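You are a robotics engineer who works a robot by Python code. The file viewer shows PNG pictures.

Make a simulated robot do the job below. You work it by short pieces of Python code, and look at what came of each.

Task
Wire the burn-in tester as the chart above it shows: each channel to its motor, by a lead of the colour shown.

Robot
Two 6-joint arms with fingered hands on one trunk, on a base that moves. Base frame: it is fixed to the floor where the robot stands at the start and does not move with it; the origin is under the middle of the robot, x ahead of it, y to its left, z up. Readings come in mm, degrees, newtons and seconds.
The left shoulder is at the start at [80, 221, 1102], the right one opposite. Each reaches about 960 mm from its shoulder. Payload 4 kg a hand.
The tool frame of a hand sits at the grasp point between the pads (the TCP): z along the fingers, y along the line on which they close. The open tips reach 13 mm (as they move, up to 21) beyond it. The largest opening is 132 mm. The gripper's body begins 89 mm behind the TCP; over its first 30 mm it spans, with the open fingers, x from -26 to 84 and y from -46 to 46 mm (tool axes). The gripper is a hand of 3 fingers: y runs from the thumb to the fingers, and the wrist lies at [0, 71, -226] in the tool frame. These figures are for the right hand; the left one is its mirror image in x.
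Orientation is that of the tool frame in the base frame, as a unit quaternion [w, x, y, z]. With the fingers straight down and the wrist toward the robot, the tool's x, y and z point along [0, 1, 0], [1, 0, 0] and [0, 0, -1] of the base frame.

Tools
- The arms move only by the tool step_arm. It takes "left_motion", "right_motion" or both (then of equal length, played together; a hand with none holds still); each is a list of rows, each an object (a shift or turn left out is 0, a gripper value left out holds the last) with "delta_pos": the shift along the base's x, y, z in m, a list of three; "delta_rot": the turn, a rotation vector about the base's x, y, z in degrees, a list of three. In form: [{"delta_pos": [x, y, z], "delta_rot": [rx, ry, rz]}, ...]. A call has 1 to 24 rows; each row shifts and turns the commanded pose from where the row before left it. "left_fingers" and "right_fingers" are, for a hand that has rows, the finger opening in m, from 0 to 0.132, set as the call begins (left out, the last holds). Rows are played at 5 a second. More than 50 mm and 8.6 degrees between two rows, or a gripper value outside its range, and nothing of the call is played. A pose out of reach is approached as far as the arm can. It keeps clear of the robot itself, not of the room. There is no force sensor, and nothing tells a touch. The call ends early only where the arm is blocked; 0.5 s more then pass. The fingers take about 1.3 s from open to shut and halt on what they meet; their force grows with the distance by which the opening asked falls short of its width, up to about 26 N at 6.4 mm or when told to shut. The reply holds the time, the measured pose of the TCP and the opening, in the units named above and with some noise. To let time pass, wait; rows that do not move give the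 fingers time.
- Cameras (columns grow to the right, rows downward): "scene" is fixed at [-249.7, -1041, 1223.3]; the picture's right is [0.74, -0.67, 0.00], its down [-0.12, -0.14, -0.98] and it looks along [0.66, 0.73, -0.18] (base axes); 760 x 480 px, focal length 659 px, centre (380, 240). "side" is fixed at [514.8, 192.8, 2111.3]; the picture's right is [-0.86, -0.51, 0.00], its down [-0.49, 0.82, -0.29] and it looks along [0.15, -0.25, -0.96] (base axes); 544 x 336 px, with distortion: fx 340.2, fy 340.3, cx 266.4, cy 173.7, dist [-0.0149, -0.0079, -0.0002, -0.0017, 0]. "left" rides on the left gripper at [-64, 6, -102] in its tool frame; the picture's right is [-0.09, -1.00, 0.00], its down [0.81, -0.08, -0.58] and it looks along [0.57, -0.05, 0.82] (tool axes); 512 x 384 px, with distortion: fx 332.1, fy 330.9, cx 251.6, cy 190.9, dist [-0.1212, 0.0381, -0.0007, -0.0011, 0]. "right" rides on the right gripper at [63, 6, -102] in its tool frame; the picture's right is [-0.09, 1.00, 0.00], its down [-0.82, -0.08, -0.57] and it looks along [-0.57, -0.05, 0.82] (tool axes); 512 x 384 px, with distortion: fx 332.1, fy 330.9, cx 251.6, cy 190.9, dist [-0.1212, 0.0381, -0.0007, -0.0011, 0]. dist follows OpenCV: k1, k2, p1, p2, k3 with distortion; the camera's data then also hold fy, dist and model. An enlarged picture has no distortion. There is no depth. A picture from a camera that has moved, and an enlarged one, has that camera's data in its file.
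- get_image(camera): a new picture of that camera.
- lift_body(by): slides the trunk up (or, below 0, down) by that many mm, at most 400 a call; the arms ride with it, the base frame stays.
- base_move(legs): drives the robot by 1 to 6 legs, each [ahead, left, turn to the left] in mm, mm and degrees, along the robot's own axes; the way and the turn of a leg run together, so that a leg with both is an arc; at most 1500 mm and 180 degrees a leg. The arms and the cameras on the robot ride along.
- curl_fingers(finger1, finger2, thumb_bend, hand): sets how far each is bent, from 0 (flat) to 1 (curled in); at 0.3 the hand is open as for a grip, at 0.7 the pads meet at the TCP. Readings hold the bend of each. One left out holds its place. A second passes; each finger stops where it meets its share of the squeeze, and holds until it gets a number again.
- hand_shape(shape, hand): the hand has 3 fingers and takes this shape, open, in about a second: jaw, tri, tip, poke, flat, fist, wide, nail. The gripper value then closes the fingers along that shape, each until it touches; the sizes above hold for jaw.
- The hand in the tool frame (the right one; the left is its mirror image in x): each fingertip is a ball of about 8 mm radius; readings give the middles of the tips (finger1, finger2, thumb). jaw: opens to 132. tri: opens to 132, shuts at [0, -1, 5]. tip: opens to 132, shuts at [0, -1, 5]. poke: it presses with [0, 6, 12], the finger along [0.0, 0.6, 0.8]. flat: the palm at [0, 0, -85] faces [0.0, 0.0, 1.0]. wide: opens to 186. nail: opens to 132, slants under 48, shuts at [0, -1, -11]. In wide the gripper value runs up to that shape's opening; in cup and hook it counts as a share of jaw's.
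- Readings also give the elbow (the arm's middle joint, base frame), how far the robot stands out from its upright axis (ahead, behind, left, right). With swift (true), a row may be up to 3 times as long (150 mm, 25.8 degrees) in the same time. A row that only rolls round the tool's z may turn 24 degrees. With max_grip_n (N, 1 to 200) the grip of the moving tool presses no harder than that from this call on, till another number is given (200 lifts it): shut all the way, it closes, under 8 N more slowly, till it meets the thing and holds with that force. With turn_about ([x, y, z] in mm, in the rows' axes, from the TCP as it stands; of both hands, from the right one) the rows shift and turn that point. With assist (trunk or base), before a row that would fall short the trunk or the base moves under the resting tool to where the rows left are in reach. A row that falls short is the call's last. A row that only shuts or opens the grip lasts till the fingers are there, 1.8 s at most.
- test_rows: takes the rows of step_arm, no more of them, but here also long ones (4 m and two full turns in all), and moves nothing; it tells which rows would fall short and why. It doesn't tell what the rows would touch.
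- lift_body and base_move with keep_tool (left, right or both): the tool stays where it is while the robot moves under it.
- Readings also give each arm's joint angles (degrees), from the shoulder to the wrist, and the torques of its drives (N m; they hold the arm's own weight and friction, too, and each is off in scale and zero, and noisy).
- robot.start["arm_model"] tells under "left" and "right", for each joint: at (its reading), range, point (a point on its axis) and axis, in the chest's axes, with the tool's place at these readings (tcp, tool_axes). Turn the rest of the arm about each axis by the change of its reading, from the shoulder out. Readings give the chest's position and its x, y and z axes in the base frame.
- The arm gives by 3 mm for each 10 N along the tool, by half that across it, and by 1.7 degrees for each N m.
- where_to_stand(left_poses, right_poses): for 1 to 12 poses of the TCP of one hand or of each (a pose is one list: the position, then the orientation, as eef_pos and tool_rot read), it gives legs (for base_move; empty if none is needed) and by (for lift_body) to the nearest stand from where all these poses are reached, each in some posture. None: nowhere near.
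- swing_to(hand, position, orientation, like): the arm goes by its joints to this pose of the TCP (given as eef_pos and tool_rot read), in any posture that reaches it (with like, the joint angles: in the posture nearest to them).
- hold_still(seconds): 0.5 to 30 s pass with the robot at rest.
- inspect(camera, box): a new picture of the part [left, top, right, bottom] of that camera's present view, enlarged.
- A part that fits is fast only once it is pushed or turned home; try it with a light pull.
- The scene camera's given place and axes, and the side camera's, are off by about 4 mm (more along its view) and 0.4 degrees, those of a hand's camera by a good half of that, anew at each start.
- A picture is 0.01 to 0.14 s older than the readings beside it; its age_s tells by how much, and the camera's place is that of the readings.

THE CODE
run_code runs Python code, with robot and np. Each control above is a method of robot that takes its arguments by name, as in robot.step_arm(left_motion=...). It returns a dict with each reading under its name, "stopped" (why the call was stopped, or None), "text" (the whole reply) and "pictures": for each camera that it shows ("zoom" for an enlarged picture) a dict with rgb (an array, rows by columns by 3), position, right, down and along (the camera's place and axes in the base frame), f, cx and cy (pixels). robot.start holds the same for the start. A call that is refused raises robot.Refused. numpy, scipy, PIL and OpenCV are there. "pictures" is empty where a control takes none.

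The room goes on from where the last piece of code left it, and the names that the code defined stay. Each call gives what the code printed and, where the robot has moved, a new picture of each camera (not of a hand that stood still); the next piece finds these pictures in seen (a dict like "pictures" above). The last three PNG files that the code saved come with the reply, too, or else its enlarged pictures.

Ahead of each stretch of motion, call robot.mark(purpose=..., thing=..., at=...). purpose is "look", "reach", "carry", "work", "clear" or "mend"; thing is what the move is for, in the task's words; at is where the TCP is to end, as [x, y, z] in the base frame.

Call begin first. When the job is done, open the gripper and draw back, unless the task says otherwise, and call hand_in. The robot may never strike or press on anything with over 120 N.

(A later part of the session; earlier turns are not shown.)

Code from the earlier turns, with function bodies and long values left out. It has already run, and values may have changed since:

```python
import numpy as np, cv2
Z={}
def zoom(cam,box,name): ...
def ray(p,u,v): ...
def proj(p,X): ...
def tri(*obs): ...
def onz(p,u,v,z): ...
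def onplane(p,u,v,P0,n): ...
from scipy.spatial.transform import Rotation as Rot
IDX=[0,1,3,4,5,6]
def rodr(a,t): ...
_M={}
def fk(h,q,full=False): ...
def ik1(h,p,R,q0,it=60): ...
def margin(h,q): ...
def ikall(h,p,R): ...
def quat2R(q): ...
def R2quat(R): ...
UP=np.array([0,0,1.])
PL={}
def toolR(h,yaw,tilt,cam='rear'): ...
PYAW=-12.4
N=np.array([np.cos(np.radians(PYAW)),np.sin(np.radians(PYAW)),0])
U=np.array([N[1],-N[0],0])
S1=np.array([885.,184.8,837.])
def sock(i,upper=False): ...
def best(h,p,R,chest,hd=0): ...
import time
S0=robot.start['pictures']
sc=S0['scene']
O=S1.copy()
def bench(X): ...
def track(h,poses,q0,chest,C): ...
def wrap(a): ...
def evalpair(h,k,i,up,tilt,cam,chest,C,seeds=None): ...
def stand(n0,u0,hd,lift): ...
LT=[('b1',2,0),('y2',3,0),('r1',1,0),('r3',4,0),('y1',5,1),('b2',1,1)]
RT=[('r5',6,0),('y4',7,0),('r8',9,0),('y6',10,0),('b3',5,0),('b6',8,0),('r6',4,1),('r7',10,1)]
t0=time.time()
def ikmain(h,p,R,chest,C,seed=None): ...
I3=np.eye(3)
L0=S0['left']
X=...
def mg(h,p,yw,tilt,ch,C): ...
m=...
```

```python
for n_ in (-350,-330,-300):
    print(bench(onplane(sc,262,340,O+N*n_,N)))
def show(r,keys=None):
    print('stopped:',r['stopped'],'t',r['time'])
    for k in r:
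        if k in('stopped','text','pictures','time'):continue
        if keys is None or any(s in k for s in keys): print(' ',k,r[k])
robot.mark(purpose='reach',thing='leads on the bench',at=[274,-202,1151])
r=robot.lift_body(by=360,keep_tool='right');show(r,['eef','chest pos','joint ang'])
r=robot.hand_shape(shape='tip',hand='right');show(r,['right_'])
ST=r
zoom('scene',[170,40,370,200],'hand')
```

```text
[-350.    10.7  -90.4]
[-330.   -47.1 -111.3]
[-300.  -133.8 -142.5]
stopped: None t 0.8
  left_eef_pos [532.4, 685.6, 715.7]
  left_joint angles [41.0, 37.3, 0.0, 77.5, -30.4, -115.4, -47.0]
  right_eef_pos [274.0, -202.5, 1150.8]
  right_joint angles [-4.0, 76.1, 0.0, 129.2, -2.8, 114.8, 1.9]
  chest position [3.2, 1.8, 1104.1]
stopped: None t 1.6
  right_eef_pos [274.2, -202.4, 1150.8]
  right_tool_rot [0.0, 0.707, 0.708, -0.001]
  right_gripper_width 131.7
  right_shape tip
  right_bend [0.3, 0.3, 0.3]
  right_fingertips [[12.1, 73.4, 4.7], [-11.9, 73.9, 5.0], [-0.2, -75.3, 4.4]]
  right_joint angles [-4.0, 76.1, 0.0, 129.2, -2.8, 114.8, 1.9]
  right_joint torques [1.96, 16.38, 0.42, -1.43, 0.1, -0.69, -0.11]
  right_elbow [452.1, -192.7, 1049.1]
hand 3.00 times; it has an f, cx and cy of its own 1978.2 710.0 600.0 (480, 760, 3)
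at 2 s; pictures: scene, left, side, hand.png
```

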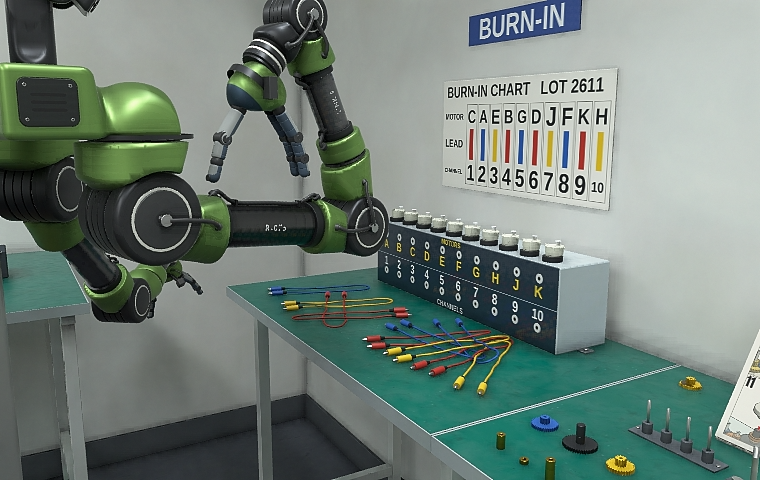

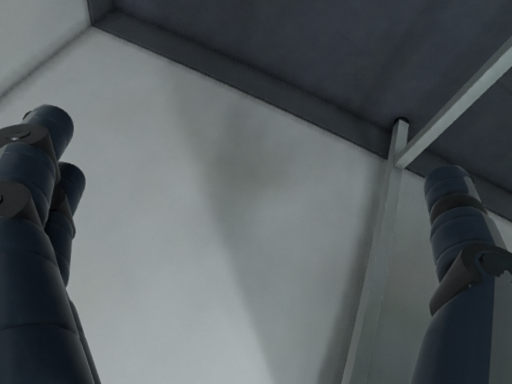

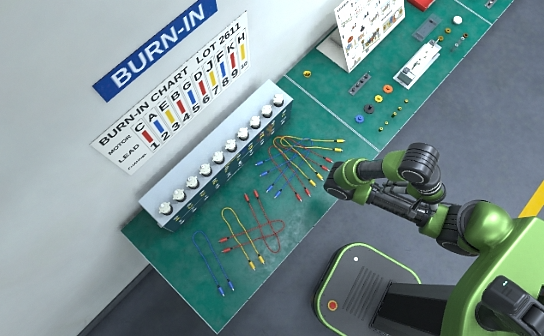

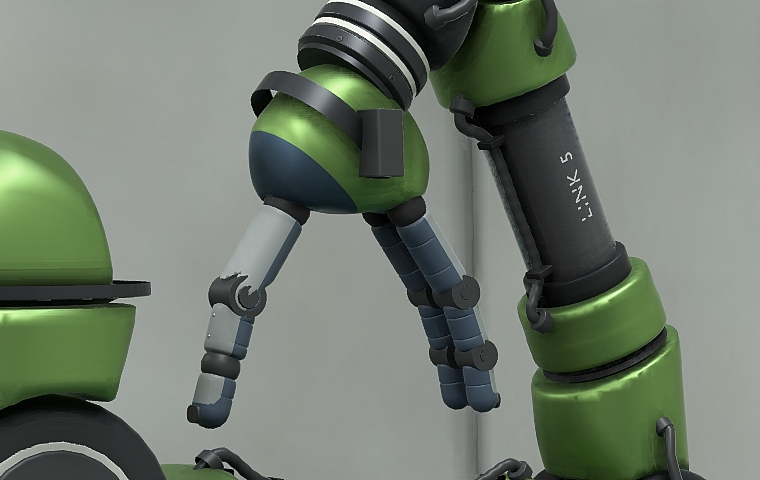

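```python
robot.mark(purpose='reach',thing='lead plug',at=[274,-202,1151])
r=robot.step_arm(right_motion=[{'delta_pos':[0,0,0]}],right_fingers=0.028);show(r,['right_g','right_b','right_f','right_eef'])
zoom('scene',[190,70,340,200],'hand')
```

```text
stopped: None t 4.8
  right_eef_pos [272.3, -202.3, 1150.7]
  right_gripper_width 28.9
  right_bend [0.62, 0.62, 0.61]
  right_fingertips [[12.4, 21.3, 5.3], [-12.0, 21.2, 5.3], [-0.3, -22.9, 4.0]]
hand 3.69 times; it has an f, cx and cy of its own 2434.7 804.6 627.7 (480, 760, 3)
at 5 s; pictures: scene, right, side, hand.png
```

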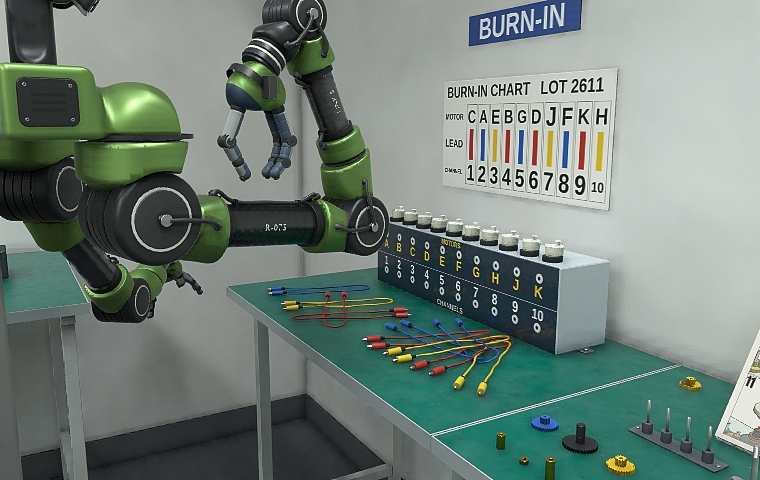

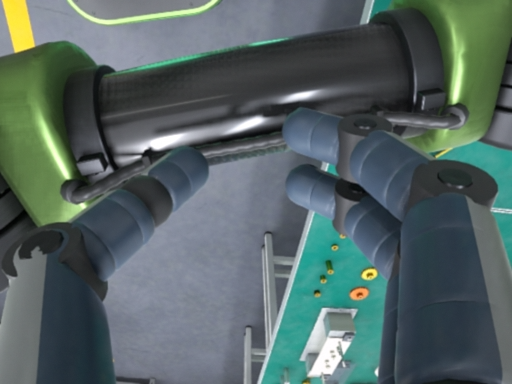

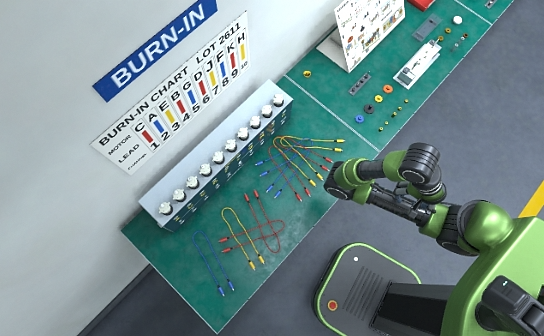

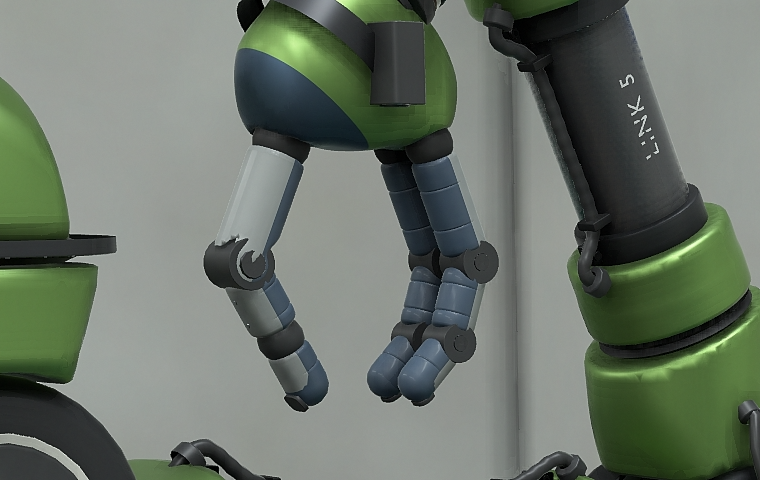

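```python
p=zoom('scene',[215,135,305,195],'tips')
R=quat2R(robot.start['right_tool_rot']);T=np.array(r['right_eef_pos'])
for t in r['right_fingertips']: print(proj(p,T+R@np.array(t)))
print('px/mm',p['f']/((T-p['position'])@p['along']))
p=zoom('scene',[358,330,418,368],'plugz')
print('px/mm',p['f']/((PL['r6'][0]-p['position'])@p['along']))
p=zoom('right',[130,80,400,260],'tipsr')
```

```text
tips 8.00 times; it has an f, cx and cy of its own 5275.2 1340.0 840.0 (480, 760, 3)
[450.5 283.6]
[522.4 291.1]
[280.5 292.9]
px/mm 5.442583161890726
plugz 12.63 times; it has an f, cx and cy of its own 8329.2 278.9 -1136.8 (480, 760, 3)
px/mm 6.745892153967786
tipsr 1.83 times; it has an f, cx and cy of its own 609.0 229.1 232.1 (384, 512, 3)
at 5 s; pictures: tips.png, plugz.png, tipsr.png
```

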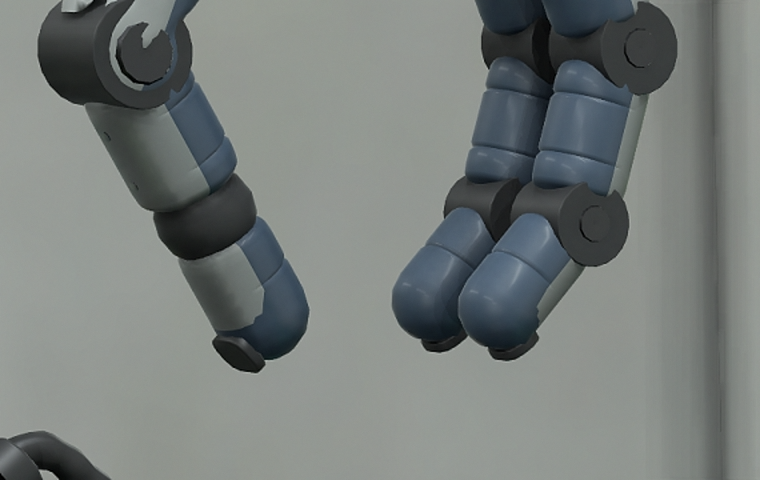

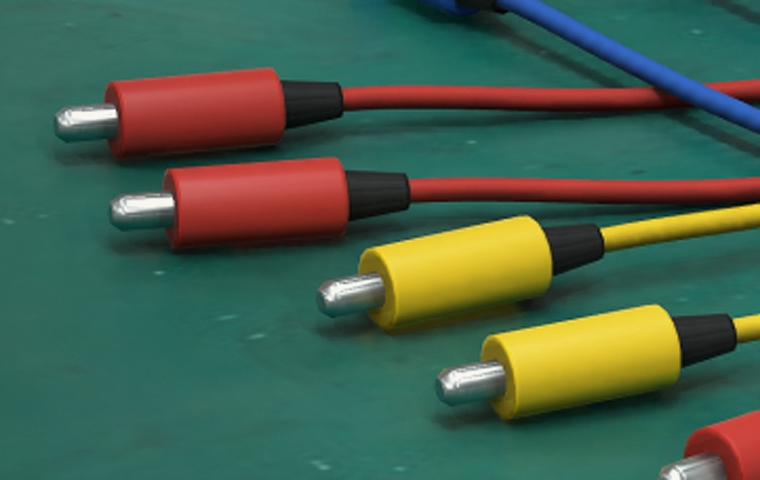

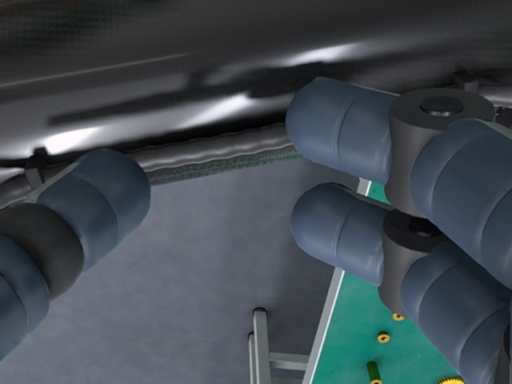

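```python
r=robot.curl_fingers(finger1=1.0,hand='right');show(r,['right_g','right_b','right_f','right_s'])
zoom('scene',[190,70,340,200],'hand')
```

```text
stopped: None t 6.2
  right_gripper_width 18.2
  right_shape fingers
  right_bend [0.91, 0.62, 0.61]
  right_fingertips [[11.7, -21.6, -26.9], [-12.0, 21.2, 5.3], [0.1, -23.5, 4.6]]
hand 3.69 times; it has an f, cx and cy of its own 2434.7 804.6 627.7 (480, 760, 3)
at 6 s; pictures: scene, right, side, hand.png
```

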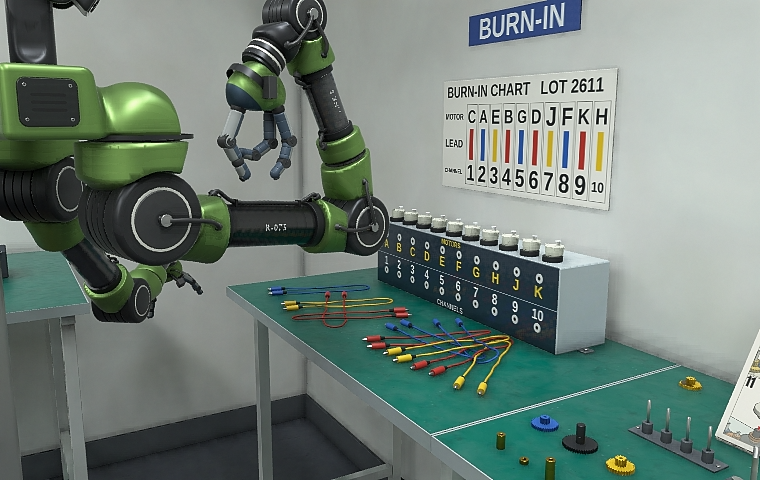

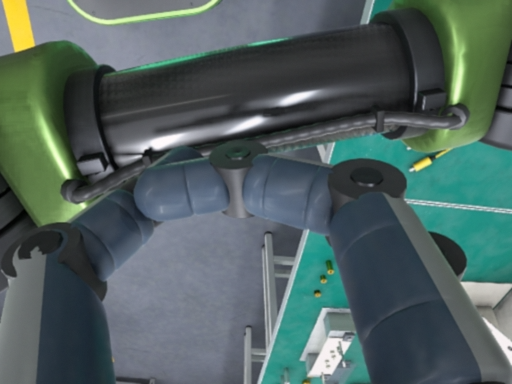

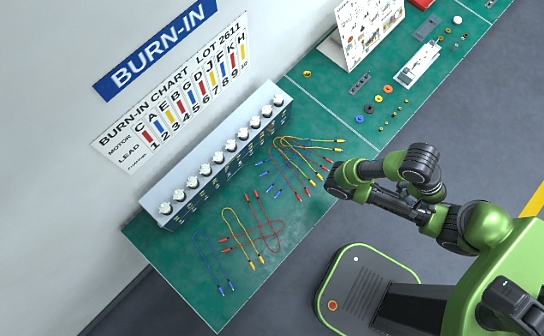

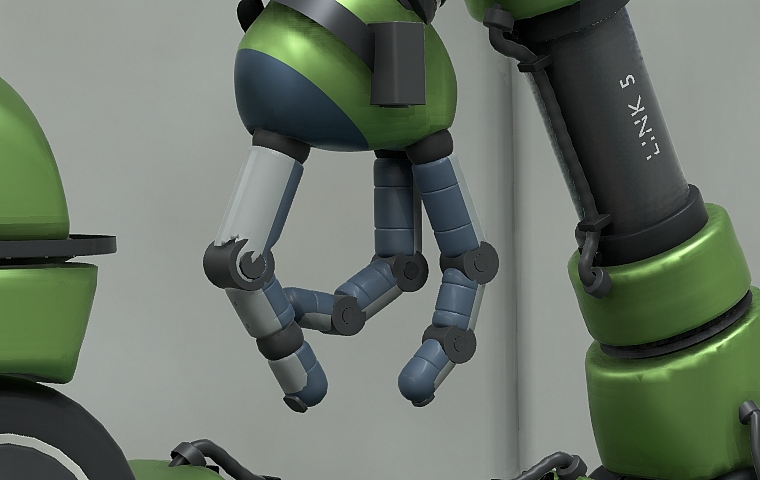

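```python
r=robot.curl_fingers(finger1=0.62,finger2=1.0,thumb_bend=0.5,hand='right');show(r,['right_g','right_b','right_f','right_s'])
zoom('scene',[190,70,340,200],'hand')
```

```text
stopped: None t 7.7
  right_gripper_width 46.8
  right_shape fingers
  right_bend [0.64, 0.91, 0.5]
  right_fingertips [[12.4, 19.0, 4.2], [-11.9, -21.6, -26.1], [-0.5, -42.4, 3.9]]
hand 3.69 times; it has an f, cx and cy of its own 2434.7 804.6 627.7 (480, 760, 3)
at 8 s; pictures: scene, right, side, hand.png
```

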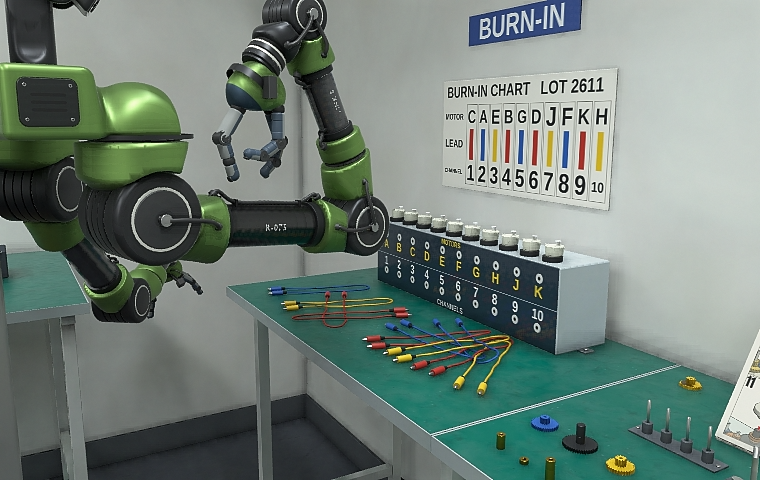

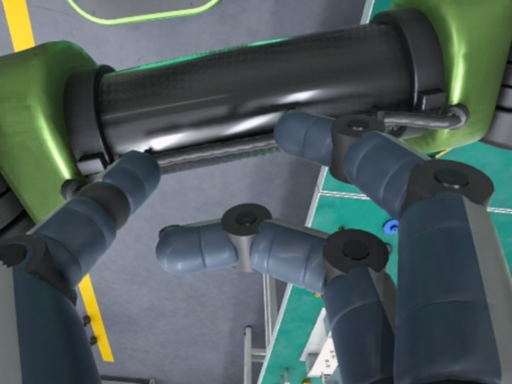

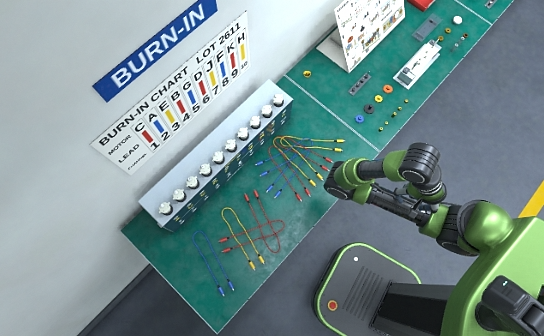

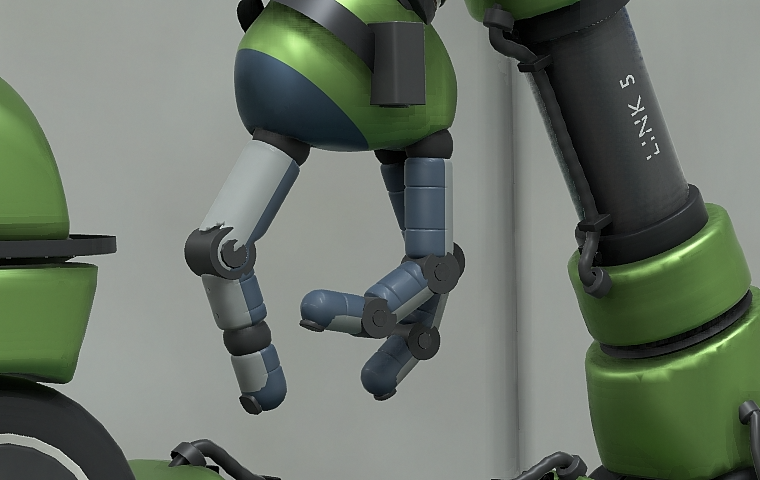

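```python
TILT=32.
SK=np.arcsin(12.2/27.)
def gframe(h,tilt=None,sk=None):
    # columns: pin direction, left, up of the plug, in the tool frame; and the pinch centre
    t=np.radians(TILT if tilt is None else tilt);sk=SK if sk is None else sk
    m=1 if h=='right' else -1
    p0=np.array([-m*np.cos(sk),np.sin(sk),0]);z=np.array([0,0,1.])
    p=np.cos(t)*p0+np.sin(t)*z;up=np.sin(t)*p0-np.cos(t)*z
    return np.array([p,np.cross(up,p),up]).T,np.array([6.*m,0,4.5])
def plugR(yaw,pitch=0,roll=0): return Rot.from_euler('ZYX',[yaw,-pitch,roll],degrees=True).as_matrix()
def toolpose(h,pinch,yaw,tilt=None,roll=0):
    G,c=gframe(h,tilt);R=plugR(yaw,0,roll)@G.T
    return pinch-R@c,R
def mg2(h,p,yw,ch,C):
    P,R=toolpose(h,p,yw)
    q=ikmain(h,P,R,ch,C)
    return -99 if q is None else int(margin(h,q))
RG=['r5','r6','y3','y4','r7','r8','y5','y6','b3','b4','b5','b6'];LG=['b1','b2','y1','y2','r1','r2','r3','r4']
t0=time.time()
for h,u0s,G,lo,hi in (('right',(100,160,220,300),RG,range(5,11),(4,6,7,8,9,10)),('left',(160,250,340),LG,range(1,5),(1,2,3,5))):
  for u0 in u0s:
    for n0,lift in ((-680,400),(-640,400),(-640,450),(-600,450)):
        ch,C=stand(n0,u0,0,lift)
        print(h,u0,n0,lift,' '.join('%s:%d'%(k,mg2(h,PL[k][0],PL[k][1],ch,C)) for k in G),
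        'low',[mg2(h,sock(i)-18*N,PYAW,ch,C) for i in lo],'up',[mg2(h,sock(i,1)-18*N,PYAW,ch,C) for i in hi])
print(time.time()-t0)
```

```text
right 100 -680 400 r5:26 r6:24 y3:20 y4:21 r7:20 r8:-99 y5:-99 y6:-99 b3:-2 b4:-3 b5:28 b6:33 low [37, 40, 43, 48, 49, 43] up [20, 25, 29, 33, 38, 43]
right 100 -640 400 r5:23 r6:21 y3:16 y4:16 r7:13 r8:16 y5:15 y6:-99 b3:-3 b4:-5 b5:27 b6:32 low [33, 36, 41, 45, 50, 56] up [16, 23, 27, 31, 36, 41]
right 100 -640 450 r5:32 r6:30 y3:27 y4:28 r7:-99 r8:-99 y5:-99 y6:-99 b3:-6 b4:-4 b5:24 b6:29 low [42, 45, 49, 50, 46, 39] up [23, 30, 34, 39, 43, 48]
right 100 -600 450 r5:29 r6:27 y3:23 y4:23 r7:21 r8:15 y5:-99 y6:-99 b3:-4 b4:-2 b5:22 b6:28 low [38, 42, 46, 52, 57, 52] up [20, 28, 32, 37, 42, 47]
right 160 -680 400 r5:30 r6:27 y3:22 y4:21 r7:16 r8:19 y5:-99 y6:-99 b3:7 b4:7 b5:40 b6:45 low [35, 37, 40, 43, 48, 49] up [19, 22, 25, 29, 33, 38]
right 160 -640 400 r5:27 r6:25 y3:19 y4:17 r7:12 r8:12 y5:10 y6:17 b3:7 b4:6 b5:40 b6:44 low [30, 33, 36, 41, 45, 50] up [14, 19, 23, 27, 32, 36]
right 160 -640 450 r5:36 r6:33 y3:28 y4:27 r7:24 r8:-99 y5:-99 y6:-99 b3:1 b4:1 b5:39 b6:44 low [35, 42, 45, 49, 50, 46] up [22, 26, 30, 34, 39, 43]
right 160 -600 450 r5:34 r6:31 y3:25 y4:24 r7:19 r8:20 y5:19 y6:-99 b3:1 b4:0 b5:38 b6:43 low [35, 38, 42, 47, 52, 57] up [18, 23, 28, 33, 38, 42]
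right 220 -680 400 r5:34 r6:31 y3:24 y4:23 r7:17 r8:17 y5:13 y6:-99 b3:19 b4:19 b5:53 b6:51 low [24, 35, 37, 40, 44, 48] up [19, 20, 22, 25, 29, 34]
right 220 -640 400 r5:32 r6:29 y3:22 y4:20 r7:13 r8:12 y5:7 y6:10 b3:20 b4:20 b5:53 b6:56 low [30, 30, 33, 36, 41, 46] up [14, 16, 19, 23, 27, 32]
right 220 -640 450 r5:40 r6:37 y3:31 y4:29 r7:23 r8:24 y5:22 y6:-99 b3:15 b4:16 b5:54 b6:46 low [-99, 36, 42, 45, 49, 50] up [22, 23, 26, 30, 34, 39]
right 220 -600 450 r5:39 r6:36 y3:28 y4:26 r7:20 r8:19 y5:15 y6:18 b3:16 b4:16 b5:55 b6:57 low [35, 35, 38, 42, 47, 52] up [17, 20, 24, 28, 33, 38]
right 300 -680 400 r5:32 r6:34 y3:30 y4:27 r7:19 r8:17 y5:11 y6:13 b3:35 b4:36 b5:59 b6:49 low [-99, -99, 36, 36, 39, 42] up [-99, 18, 19, 21, 24, 28]
right 300 -640 400 r5:30 r6:33 y3:28 y4:25 r7:17 r8:14 y5:7 y6:7 b3:37 b4:39 b5:68 b6:60 low [-99, 30, 30, 32, 35, 39] up [18, 14, 15, 18, 22, 26]
right 300 -640 450 r5:36 r6:39 y3:36 y4:34 r7:26 r8:24 y5:18 y6:21 b3:35 b4:38 b5:54 b6:43 low [-99, -99, 32, 41, 44, 48] up [-99, 22, 23, 25, 29, 33]
right 300 -600 450 r5:35 r6:38 y3:35 y4:32 r7:23 r8:21 y5:14 y6:15 b3:39 b4:42 b5:63 b6:55 low [-99, 35, 35, 37, 41, 45] up [21, 17, 19, 22, 27, 31]
left 160 -680 400 b1:16 b2:17 y1:24 y2:28 r1:14 r2:8 r3:38 r4:32 low [37, 36, 28, -99] up [23, 20, 19, 23]
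left 160 -640 400 b1:14 b2:16 y1:23 y2:28 r1:8 r2:4 r3:37 r4:36 low [33, 31, 30, 31] up [20, 17, 14, 15]
left 160 -640 450 b1:23 b2:24 y1:32 y2:36 r1:20 r2:16 r3:26 r4:-99 low [42, 38, 19, -99] up [27, 24, 22, 26]
left 160 -600 450 b1:21 b2:23 y1:31 y2:36 r1:16 r2:12 r3:41 r4:34 low [39, 36, 35, 20] up [24, 21, 18, 19]
left 250 -680 400 b1:12 b2:12 y1:17 y2:20 r1:11 r2:7 r3:42 r4:40 low [42, 39, 36, 36] up [28, 24, 21, 19]
left 250 -640 400 b1:9 b2:10 y1:16 y2:20 r1:7 r2:5 r3:39 r4:36 low [39, 35, 32, 30] up [26, 21, 18, 14]
left 250 -640 450 b1:19 b2:19 y1:24 y2:28 r1:18 r2:15 r3:47 r4:45 low [47, 44, 41, 30] up [33, 28, 25, 22]
left 250 -600 450 b1:16 b2:17 y1:24 y2:28 r1:14 r2:13 r3:44 r4:41 low [45, 40, 37, 35] up [31, 26, 22, 17]
left 340 -680 400 b1:12 b2:10 y1:12 y2:14 r1:12 r2:10 r3:47 r4:44 low [48, 44, 40, 37] up [34, 30, 26, 20]
left 340 -640 400 b1:8 b2:7 y1:10 y2:13 r1:9 r2:9 r3:44 r4:41 low [46, 41, 37, 33] up [32, 28, 23, 16]
left 340 -640 450 b1:20 b2:18 y1:19 y2:21 r1:19 r2:18 r3:52 r4:49 low [49, 49, 45, 42] up [39, 35, 30, 23]
left 340 -600 450 b1:16 b2:14 y1:17 y2:20 r1:16 r2:16 r3:50 r4:46 low [52, 47, 42, 38] up [38, 33, 28, 20]
4.087018251419067
at 8 s; pictures: none, as the robot has not moved
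```

```python
lg=Z['legs']
for n_ in (100,130,150): print('rear',bench(onplane(lg,468,400,O+N*n_,N)))
for uv in ((137,300),(152,300),(168,300)):
    print([bench(onplane(lg,*uv,O+N*n_,N)) for n_ in (-340,-320,-300)])
b=Z['base']
for uv in ((66,230),(85,150),(140,112),(200,130),(283,190),(100,280),(175,330)):
    print(uv,onz(b,*uv,150),onz(b,*uv,260))
print(ST['robot x, y, heading'],ST['stands out'])
```

```text
rear [ 100.  -113.6 -536.4]
rear [ 130.  -163.  -566.9]
rear [ 150.  -195.9 -587.3]
[array([-340. ,  -67.5, -285.2]), array([-320. , -127.3, -313.4]), array([-300. , -187. , -341.5])]
[array([-340. ,  -19.6, -266.3]), array([-320. ,  -77.4, -293.7]), array([-300. , -135.3, -321.1])]
[array([-340. ,   28.8, -247.1]), array([-320. ,  -27.1, -273.8]), array([-300. ,  -83.1, -300.4])]
(66, 230) [234.8 171.4 150. ] [250.5 172.6 260. ]
(85, 150) [288.7 -39.9 150. ] [301.4 -26.9 260. ]
(140, 112) [ 203.6 -211.7  150. ] [ 221.1 -189.   260. ]
(200, 130) [  36.1 -253.   150. ] [  63. -228.  260.]
(283, 190) [-228.3 -222.7  150. ] [-186.6 -199.4  260. ]
(100, 280) [ 98.4 234.8 150. ] [121.7 232.5 260. ]
(175, 330) [-124.3  241.6  150. ] [-88.5 238.8 260. ]
[-0.4, -0.4, 0.4] [616.0, 290.0, 705.0, 296.0]
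at 8 s; pictures: none, as the robot has not moved
```

```python
def upd(r):
    for k,v in r.items():
        if k not in('pictures','text'): ST[k]=v
    if r['stopped']: print('STOPPED:',r['stopped'])
    return r
ST=dict(robot.start);upd(r)
robot.mark(purpose='reach',thing='burn-in tester and leads',at=[450,-140,1565])
r=upd(robot.lift_body(by=400));show(r,['eef','chest pos','trunk'])
tgt=O+N*(-635)+U*210
x,y,hd=ST['robot x, y, heading'];th=np.radians(PYAW-hd)
d=rodr(UP,-np.radians(hd)-th/2)@np.array([tgt[0]-x,tgt[1]-y,0])/np.sinc(th/2/np.pi)
print(tgt,d)
r=upd(robot.base_move(legs=[[float(d[0]),float(d[1]),float(np.degrees(th))]]));show(r)
```

```text
stopped: None t 13.2
  left_eef_pos [531.4, 686.1, 1115.1]
  right_eef_pos [273.3, -202.5, 1549.8]
  trunk travel left (down, up) [-758.0, 82.0]
  chest position [4.9, 1.3, 1503.5]
[219.7 116.1 798. ] [207.2 139.1   0. ]
stopped: None t 15.7
  left_eef_pos [887.7, 668.4, 1113.6]
  left_tool_rot [0.024, 0.757, 0.606, 0.245]
  left_gripper_width 131.8
  left_shape jaw
  left_bend [0.3, 0.3, 0.3]
  left_fingertips [[-11.3, 74.6, 5.3], [12.2, 73.5, 5.2], [0.3, -75.3, 3.6]]
  left_joint angles [41.0, 37.3, 0.0, 77.7, -30.4, -115.6, -47.2]
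  left_joint torques [-0.31, 15.6, 0.09, 4.82, -0.17, 0.15, 0.05]
  left_elbow [568.4, 436.6, 1229.0]
  right_eef_pos [441.8, -142.0, 1549.4]
  right_tool_rot [-0.002, 0.78, 0.626, -0.002]
  right_gripper_width 48.8
  right_shape fingers
  right_bend [0.62, 1.0, 0.5]
  right_fingertips [[12.2, 20.6, 4.6], [-11.7, -21.7, -43.7], [-0.5, -42.4, 3.9]]
  right_joint angles [-3.8, 76.3, 0.0, 129.3, -2.6, 114.4, 1.9]
  right_joint torques [1.84, 16.48, 0.48, -1.24, 0.18, -0.81, -0.09]
  right_elbow [612.2, -176.2, 1453.4]
  trunk travel left (down, up) [-756.0, 84.0]
  robot x, y, heading [215.2, 114.7, -12.6]
  stands out [618.0, 290.0, 707.0, 294.0]
  chest position [222.9, 115.6, 1503.6]
  chest axes [[0.9762, -0.2166, -0.0046], [0.2166, 0.9763, -0.0019], [0.0049, 0.0008, 1.0]]
at 16 s; pictures: scene, right, left, side
```

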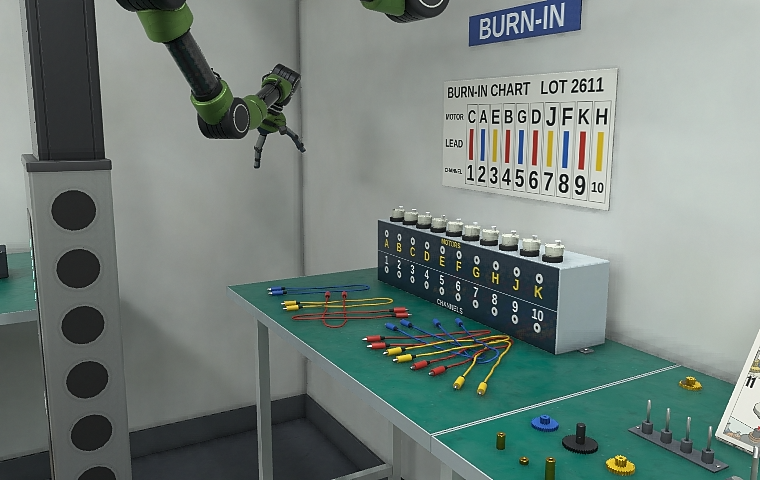

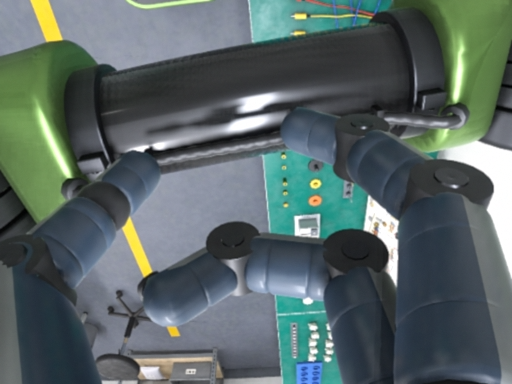

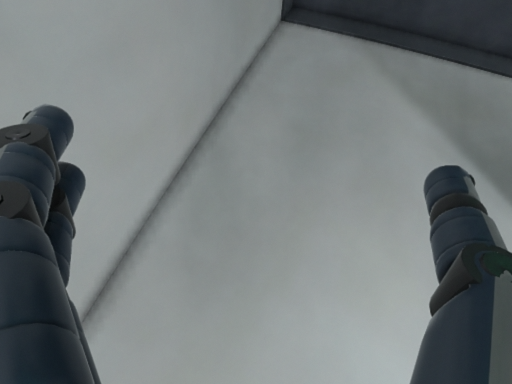

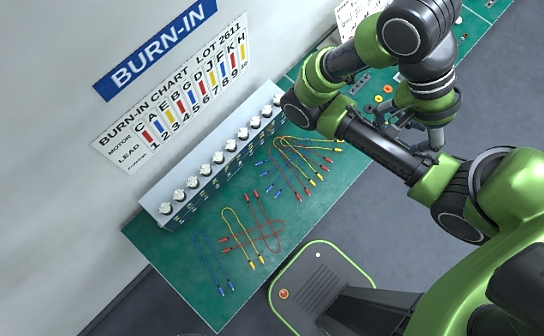

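```python
from scipy import ndimage as ndi
def grab(cam,box):
    return robot.inspect(camera=cam,box=[float(b) for b in box])['pictures']['zoom']
def ring(p,uv,rad):
    # centre of a socket near uv: dark hole inside a white ring; rad = ring radius in px
    im=p['rgb'].astype(float);g=im.min(2)
    H,W=g.shape;x0,x1=int(max(0,uv[0]-2.2*rad)),int(min(W,uv[0]+2.2*rad));y0,y1=int(max(0,uv[1]-2.2*rad)),int(min(H,uv[1]+2.2*rad))
    if x1-x0<5 or y1-y0<5: return None
    s=ndi.gaussian_filter(g[y0:y1,x0:x1],0.7);th=(np.percentile(s,97)+np.percentile(s,30))/2
    lab,n=ndi.label(s>th);bestc=None
    for i in range(1,n+1):
        m=lab==i;f=ndi.binary_fill_holes(m)
        if f.sum()<0.5*rad*rad or (f&~m).sum()<0.03*f.sum():continue
        c=max(cv2.findContours(f.astype(np.uint8),cv2.RETR_EXTERNAL,cv2.CHAIN_APPROX_NONE)[0],key=len)
        (cx,cy),(a,b),ang=cv2.fitEllipse(c)
        fit=f.sum()/(np.pi*(a+1)*(b+1)/4)
        yy,xx=np.nonzero(f);cc=np.array([xx.mean()+x0+.5,yy.mean()+y0+.5]);yy,xx=np.nonzero(f&~m);ch=np.array([xx.mean()+x0+.5,yy.mean()+y0+.5])
        if abs(fit-1)>0.08 or np.linalg.norm(cc-ch)>0.2*rad:continue
        d=np.linalg.norm(cc-uv)
        if bestc is None or d<bestc[0]: bestc=(d,cc,ch,max(a,b)+1,(f&~m).sum()/f.sum())
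    return bestc
SC=seen['scene'];SOBS={}
for i in range(1,11):
    mid=proj(SC,sock(i)+UP*47)
    p=grab('scene',[mid[0]-55,mid[1]-35,mid[0]+55,mid[1]+35])
    for up in (0,1):
        X=sock(i,up);ppm=p['f']/((X-p['position'])@p['along'])
        b=ring(p,proj(p,X),8*ppm)
        if b is None: print(i,up,None);continue
        SOBS[i,up]=({k:v for k,v in p.items() if k!='rgb'},b[1])
        Y=onplane(p,*b[1],S1,N)
        print(i,up,bench(Y),'dia',round(b[3]/ppm,1),'hole',round(b[3]/ppm*np.sqrt(b[4]),1),b[1]-b[2])
```

```text
1 0 [ 0.  -5.7 36.7] dia 18.4 hole 7.0 [0.5 0. ]
1 1 [  0.   -5.4 131.9] dia 18.7 hole 7.0 [ 0.6 -0.1]
2 0 [ 0.  57.1 36.8] dia 18.3 hole 6.8 [1.1 0.4]
2 1 [  0.   57.3 132. ] dia 18.6 hole 7.1 [ 1.1 -0.2]
3 0 [ -0.  119.4  36.8] dia 18.4 hole 7.1 [1.1 0.4]
3 1 [  0.  119.6 132.1] dia 18.6 hole 7.1 [ 1.  -0.1]
4 0 [  0.  181.6  36.9] dia 18.4 hole 7.1 [1.  0.4]
4 1 [  0.  181.8 132.1] dia 18.6 hole 7.1 [ 0.9 -0.1]
5 0 [  0.  244.   36.9] dia 18.4 hole 6.9 [1.2 0.5]
5 1 [  0.  244.2 132.1] dia 18.7 hole 7.0 [ 1.3 -0.1]
6 0 [  0.  306.2  37.1] dia 18.4 hole 6.9 [1.2 0.3]
6 1 [  0.  306.4 132.2] dia 18.6 hole 7.0 [ 1.4 -0.1]
7 0 [ -0.  368.4  37.1] dia 18.4 hole 6.9 [1.3 0.4]
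7 1 [  0.  368.6 132.2] dia 18.6 hole 7.0 [ 1.3 -0.1]
8 0 [ -0.  430.7  37.1] dia 18.5 hole 6.9 [1.4 0.5]
8 1 [  0.  430.8 132.3] dia 18.7 hole 7.0 [1.5 0. ]
9 0 [ -0.  492.8  37.2] dia 18.5 hole 7.0 [1.6 0.6]
9 1 [  0.  492.9 132.3] dia 18.7 hole 7.0 [ 1.5 -0.1]
10 0 [  0.  554.9  37.3] dia 18.6 hole 7.1 [1.6 0.4]
10 1 [  0.  555.  132.4] dia 18.7 hole 7.0 [ 1.7 -0.1]
at 16 s; pictures: 045_zoom.png, 046_zoom.png, 047_zoom.png
```

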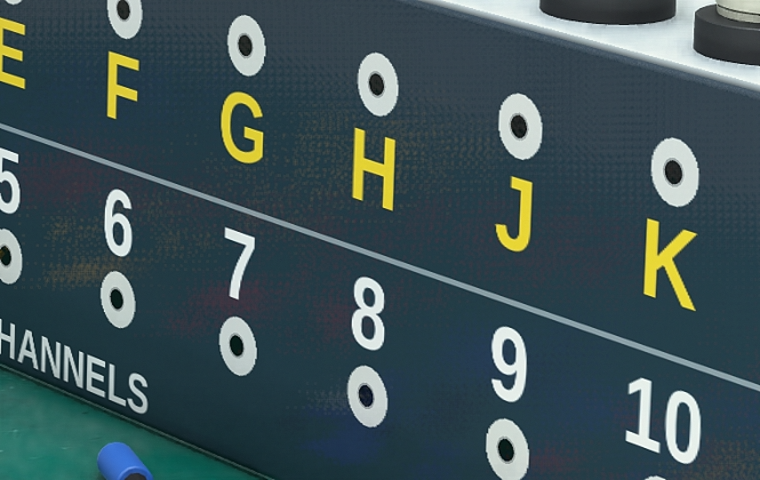

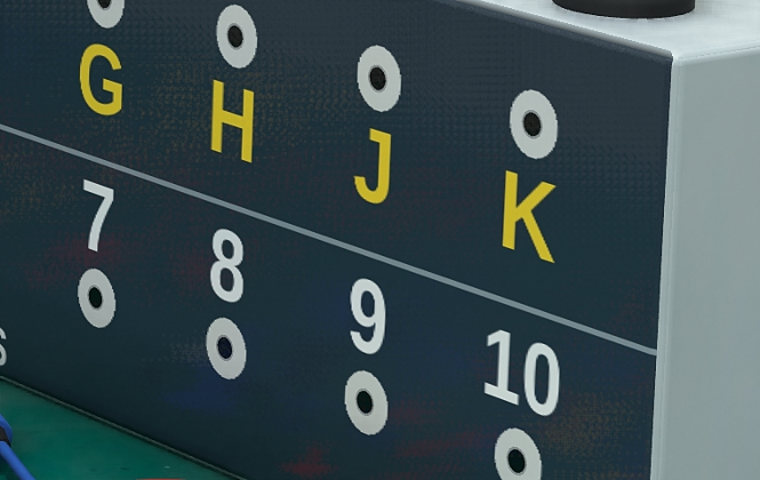

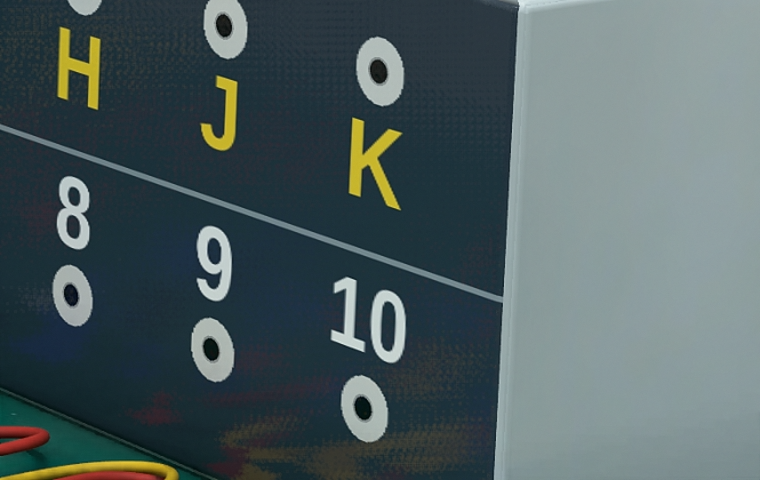

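```python
from scipy.spatial.transform import Slerp
def cur(h): return np.array(ST[h+'_eef_pos'],float),quat2R(ST[h+'_tool_rot'])
def curq(h): return np.array(ST[h+'_joint angles'],float)[IDX]
def chest():
    Uu,_,Vt=np.linalg.svd(np.array(ST['chest axes']).T);return np.array(ST['chest position'],float),Uu@Vt
def B(n,u,z): return O+N*n+U*u+UP*z
def bez(pts,s):
    pts=[np.array(p,float) for p in pts]
    while len(pts)>1: pts=[a*(1-s)+b*s for a,b in zip(pts[:-1],pts[1:])]
    return pts[0]
def sstep(s,a=0.,b=1.):
    x=np.clip((s-a)/(b-a),0,1);return x*x*(3-2*x)
def lin(s,a,b):
    x=np.clip((s-a)/(b-a),0,1);return 0.5*x+0.5*x*x*(3-2*x)
def plan(h,Pe,Re,via=(),joint=None,win=(0,1),ref=None,start=None,q0=None,M=80):
    """dense path: the point ref (tool frame) follows a Bezier curve; the turn is a slerp or follows the joints"""
    P0,R0=cur(h) if start is None else start
    ref=gframe(h)[1] if ref is None else ref
    ch,C=chest();q0=curq(h) if q0 is None else q0
    ang=np.degrees(Rot.from_matrix(Re@R0.T).magnitude())
    if joint is None: joint=ang>40
    pts=[P0+R0@ref]+list(via)+[Pe+Re@ref]
    if joint:
        qe=ikmain(h,Pe,Re,ch,C);assert qe is not None,'no ik'
        E0=Rot.from_matrix(R0@(C@fk(h,q0)[1]).T).as_rotvec()
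        def Rf(w): return Rot.from_rotvec(E0*(1-w)).as_matrix()@C@fk(h,q0+(qe-q0)*w)[1]
    else:
        sl_=Slerp([0,1],Rot.from_matrix([R0,Re]))
        def Rf(w): return sl_(w).as_matrix()
    out=[]
    for s in np.linspace(0,1,M+1):
        R=Rf(lin(s,*win));out.append((bez(pts,s)-R@ref,R))
    out[-1]=(Pe,Re)
    return out
def torows(path,v=42,w=8.2,ramp=1.5,nmin=1):
    P=np.array([p for p,_ in path]);Rs=Rot.from_matrix([r for _,r in path])
    dt=np.maximum(np.linalg.norm(np.diff(P,axis=0),axis=1)/v,np.degrees((Rs[1:]*Rs[:-1].inv()).magnitude())/w)+1e-9
    T=np.r_[0,np.cumsum(dt)];n=max(nmin,int(np.ceil(T[-1]+ramp)))
    k=np.arange(n)+.5;sp=np.minimum(1,np.minimum(k,n-k)/max(ramp,1e-3));t=np.r_[0,np.cumsum(sp)]/sp.sum()*T[-1];t[-1]=T[-1]
    Pi=np.array([np.interp(t,T,P[:,i]) for i in range(3)]).T;Ri=Slerp(T,Rs)(np.clip(t,0,T[-1]))
    return [{'delta_pos':[float(x) for x in (Pi[i+1]-Pi[i])/1000],'delta_rot':[float(x) for x in (Ri[i+1]*Ri[i].inv()).as_rotvec(degrees=True)]} for i in range(n)]
def handpts(h):
    m=1 if h=='right' else -1
    return np.array([[12*m,15,5,8],[0,-15,4,8],[12*m,50,-42,11],[0,-52,-42,12],[-12*m,26,-37,11],[-12*m,0,-25,9],[0,0,-125,50],[66*m,6,-104,22],[0,30,-175,42],[0,71,-226,55]],float)
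def check(h,path,q0=None,verbose=True):
    ch,C=chest();t=track(h,path,curq(h) if q0 is None else q0,ch,C)
    if t is None: print('IK track fails');return None
    Q,E=t;m=_M[h];mg=np.minimum(Q-m['lo'],m['hi']-Q)
    hp=handpts(h);low=[];pan=[]
    for P,R in path:
        X=P+hp[:,:3]@R.T;b=(X-O)@np.array([N,U,UP]).T
        low.append((b[2:,2]-hp[2:,3]).min())
        d1=np.hypot(np.maximum(0,-b[:,0]),np.maximum(0,b[:,2]-162))-hp[:,3];d2=np.hypot(np.maximum(0,12-b[:,0]),np.maximum(0,b[:,2]-210))-hp[:,3]
        pan.append(np.where((b[:,1]>-150)&(b[:,1]<700),np.minimum(d1,d2),999).min())
    if verbose: print('margins',mg[len(mg)//10:].min(0),'|J6|min',np.abs(Q[:,4]).min().round(),'elbow z',E[:,2].min().round(),'hand low',round(min(low)),'panel',round(min(pan)),'q end',Q[-1])
    return Q
def play(h,rows,**kw):
    r=None;n=len(rows);parts=int(np.ceil(n/24));sz=int(np.ceil(n/parts))
    for i in range(0,n,sz):
        r=upd(robot.step_arm(**{h+'_motion':rows[i:i+sz]},**kw))
        if r['stopped']:break
    return r
def perr(h,P,R):
    p,r_=cur(h);d=p-P
    print('off n,u,z',np.array([d@N,d@U,d[2]]).round(2),'rot',Rot.from_matrix(r_@R.T).as_rotvec(degrees=True).round(2),'chest z',ST['chest position'][2])
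h='left';c,yw=PL['r1'];pd=plugR(yw)[:,0]
P,R=toolpose(h,c-5*pd+UP*50,yw)
path=plan(h,P,R,via=[B(-200,-100,260),c+UP*150]);check(h,path);rows=torows(path);print(len(rows))
print(robot.test_rows(left_motion=rows[:24])['text'])
```

```text
margins [ 73.6  69.8  34.9 129.5 -20.1 127.8] |J6|min 115.0 elbow z 1132.0 hand low 74 panel 105 q end [ -23.5   12.2   71.4  -12.6 -118.1   31.4]
17
left hand would fall short: row 1, 2, 3, 4, 5, 6, 7, 8, 9, 10, 11 (row 1: joint 5 at its end (1 is at the shoulder); short by 13.0 mm and 0.0 degrees; the last pose is in reach with the trunk moved by 50.0 mm; with assist the robot looks for a place from which the rows are in reach)
left fingertips at the last pose, as now bent (base frame): [[786.0, 131.0, 871.0], [789.0, 152.0, 882.0], [648.0, 181.0, 842.0]]
at 16 s; pictures: scene, side
```

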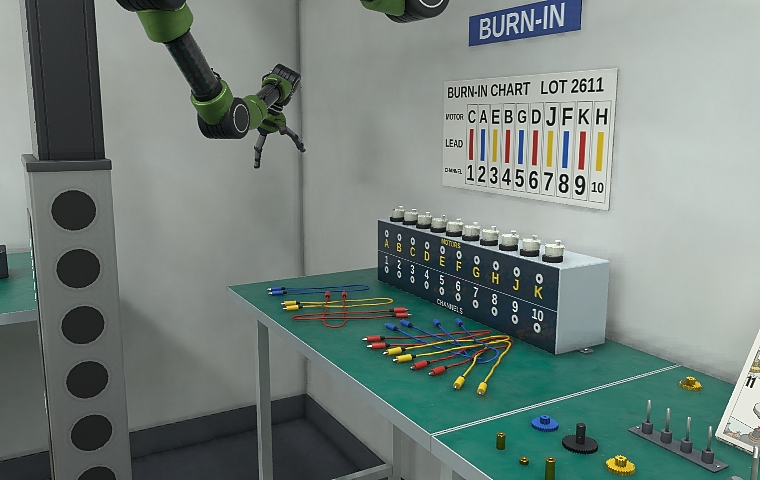

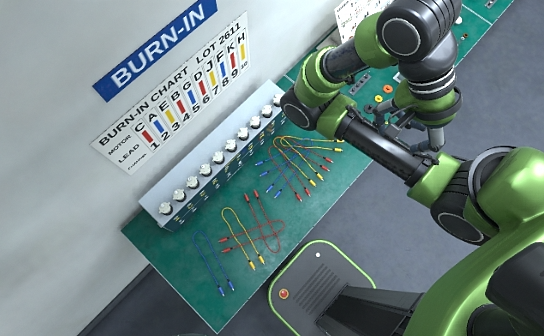

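```python
def ikpos(h,X,ref,q,ch,C):
    q=q.copy();x=C.T@(X-ch)
    for k in range(30):
        p,R,Pj,A=fk(h,q,True);y=p+R@ref;e=x-y
        if np.linalg.norm(e)<0.02:return q,True
        J=np.array([np.cross(A[i],y-Pj[i]) for i in range(3)]).T
        dq=np.linalg.solve(J.T@J+25*np.eye(3),J.T@e);dq*=min(1,0.3/np.abs(dq).max());q[:3]+=np.degrees(dq)
    return q,False
def plan(h,Pe,Re,via=(),joint=None,win=(0,1),ref=None,start=None,q0=None,M=80,bump=(0,0,0)):
    P0,R0=cur(h) if start is None else start
    ref=gframe(h)[1] if ref is None else ref
    ch,C=chest();q0=curq(h) if q0 is None else q0
    ang=np.degrees(Rot.from_matrix(Re@R0.T).magnitude())
    if joint is None: joint=ang>40
    pts=[P0+R0@ref]+list(via)+[Pe+Re@ref];out=[]
    if joint:
        qe=ikmain(h,Pe,Re,ch,C);assert qe is not None,'no ik'
        qs,ok=ik1(h,C.T@(P0-ch),C.T@R0,q0);q=qs.copy()
        for s in np.linspace(0,1,M+1):
            w=lin(s,*win);q[3:]=qs[3:]+(qe-qs)[3:]*w+np.array(bump)*np.sin(np.pi*w)
            X=bez(pts,s);q,ok=ikpos(h,X,ref,q,ch,C);assert ok,('out of reach at',s)
            R=C@fk(h,q)[1];out.append((X-R@ref,R))
    else:
        sl_=Slerp([0,1],Rot.from_matrix([R0,Re]))
        for s in np.linspace(0,1,M+1):
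            R=sl_(lin(s,*win)).as_matrix();out.append((bez(pts,s)-R@ref,R))
    out[0]=(P0,R0);out[-1]=(Pe,Re)
    return out
ch0,C=chest()
for dl in (0,20,35,50):
    ch=ch0+UP*dl
    for h,G,lo,hi in (('left',LG,range(1,5),(1,2,3,5)),('right',RG,range(5,11),(4,6,7,8,9,10))):
        print(dl,h,' '.join('%s:%d/%d'%(k,mg2(h,PL[k][0],PL[k][1],ch,C),mg2(h,PL[k][0]+UP*40,PL[k][1],ch,C)) for k in G),
        'low',[mg2(h,sock(i)-18*N,PYAW,ch,C) for i in lo],'up',[mg2(h,sock(i,1)-45*N,PYAW,ch,C) for i in hi])
```

```text
0 left b1:11/4 b2:12/6 y1:19/13 y2:24/18 r1:6/-1 r2:4/-2 r3:37/31 r4:35/29 low [36, 32, 30, 29] up [21, 17, 14, 10]
0 right r5:32/26 r6:29/23 y3:22/15 y4:20/13 r7:13/6 r8:11/4 y5:7/0 y6:10/0 b3:17/20 b4:17/20 b5:51/50 b6:54/53 low [29, 30, 33, 37, 42, 46] up [11, 14, 18, 22, 27, 32]
20 left b1:14/8 b2:16/9 y1:23/16 y2:27/21 r1:11/2 r2:8/0 r3:40/34 r4:39/32 low [39, 36, 33, 33] up [24, 20, 16, 13]
20 right r5:35/29 r6:32/26 y3:25/18 y4:23/16 r7:16/9 r8:16/8 y5:12/3 y6:16/5 b3:16/19 b4:16/19 b5:51/50 b6:55/54 low [33, 34, 36, 40, 45, 50] up [13, 17, 21, 25, 30, 35]
35 left b1:17/10 b2:18/11 y1:25/19 y2:29/23 r1:14/5 r2:11/3 r3:43/36 r4:41/34 low [42, 38, 36, 31] up [26, 22, 19, 16]
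35 right r5:37/31 r6:34/28 y3:27/21 y4:26/19 r7:20/12 r8:19/10 y5:17/6 y6:17/8 b3:15/18 b4:15/18 b5:52/51 b6:53/54 low [34, 37, 39, 43, 47, 52] up [16, 19, 23, 27, 32, 37]
50 left b1:20/13 b2:21/14 y1:28/21 y2:31/25 r1:19/8 r2:14/6 r3:43/39 r4:39/37 low [44, 41, 38, 19] up [28, 24, 21, 18]
50 right r5:40/33 r6:36/30 y3:30/23 y4:28/21 r7:23/14 r8:24/14 y5:22/10 y6:-99/13 b3:13/17 b4:13/17 b5:52/51 b6:47/55 low [24, 40, 42, 45, 50, 51] up [18, 21, 25, 29, 34, 39]
at 16 s; pictures: none, as the robot has not moved
```

```python
h='left';c,yw=PL['r1'];pd=plugR(yw)[:,0]
P,R=toolpose(h,c-5*pd+UP*42,yw)
robot.mark(purpose='reach',thing='red lead, plug for channel 1',at=P.round().tolist())
upd(robot.lift_body(by=30))
upd(robot.curl_fingers(finger1=0.635,finger2=1.0,thumb_bend=0.635,hand='left'))
path=plan(h,P,R,via=[B(-200,-100,230),c+UP*110],joint=True,bump=(0,12,0));Q=check(h,path);rows=torows(path);print(len(rows))
t=robot.test_rows(left_motion=rows)['text'];print(t)
if 'fall short' not in t:
    r=play(h,rows);perr(h,P,R);show(r,['left_'])
```

```text
margins [ 72.6  53.5  28.9 134.8   2.2 130.1] |J6|min 101.0 elbow z 1155.0 hand low 66 panel 105 q end [ -23.4   14.2   62.4  -11.9 -111.1   32.9]
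18
every row is in reach
left fingertips at the last pose, as now bent (base frame): [[738.0, 144.0, 848.0], [722.0, 168.0, 859.0], [702.0, 164.0, 845.0]]
off n,u,z [-0.   2.2 -0.1] rot [0.4 0.1 0. ] chest z 1532.4
stopped: None t 22.6
  left_eef_pos [719.7, 156.7, 852.5]
  left_tool_rot [-0.06, 0.749, 0.602, 0.271]
  left_gripper_width 26.8
  left_shape fingers
  left_bend [0.63, 1.0, 0.63]
  left_fingertips [[-12.8, 19.3, 4.8], [12.9, -21.2, -43.6], [0.4, -20.8, 3.9]]
  left_joint angles [-23.7, 14.2, 0.0, 62.5, -12.0, -111.5, 33.2]
  left_joint torques [-1.46, 10.33, 0.39, 4.46, -0.18, -0.33, 0.03]
  left_elbow [447.6, 236.5, 1174.4]
at 23 s; pictures: scene, right, left, side
```

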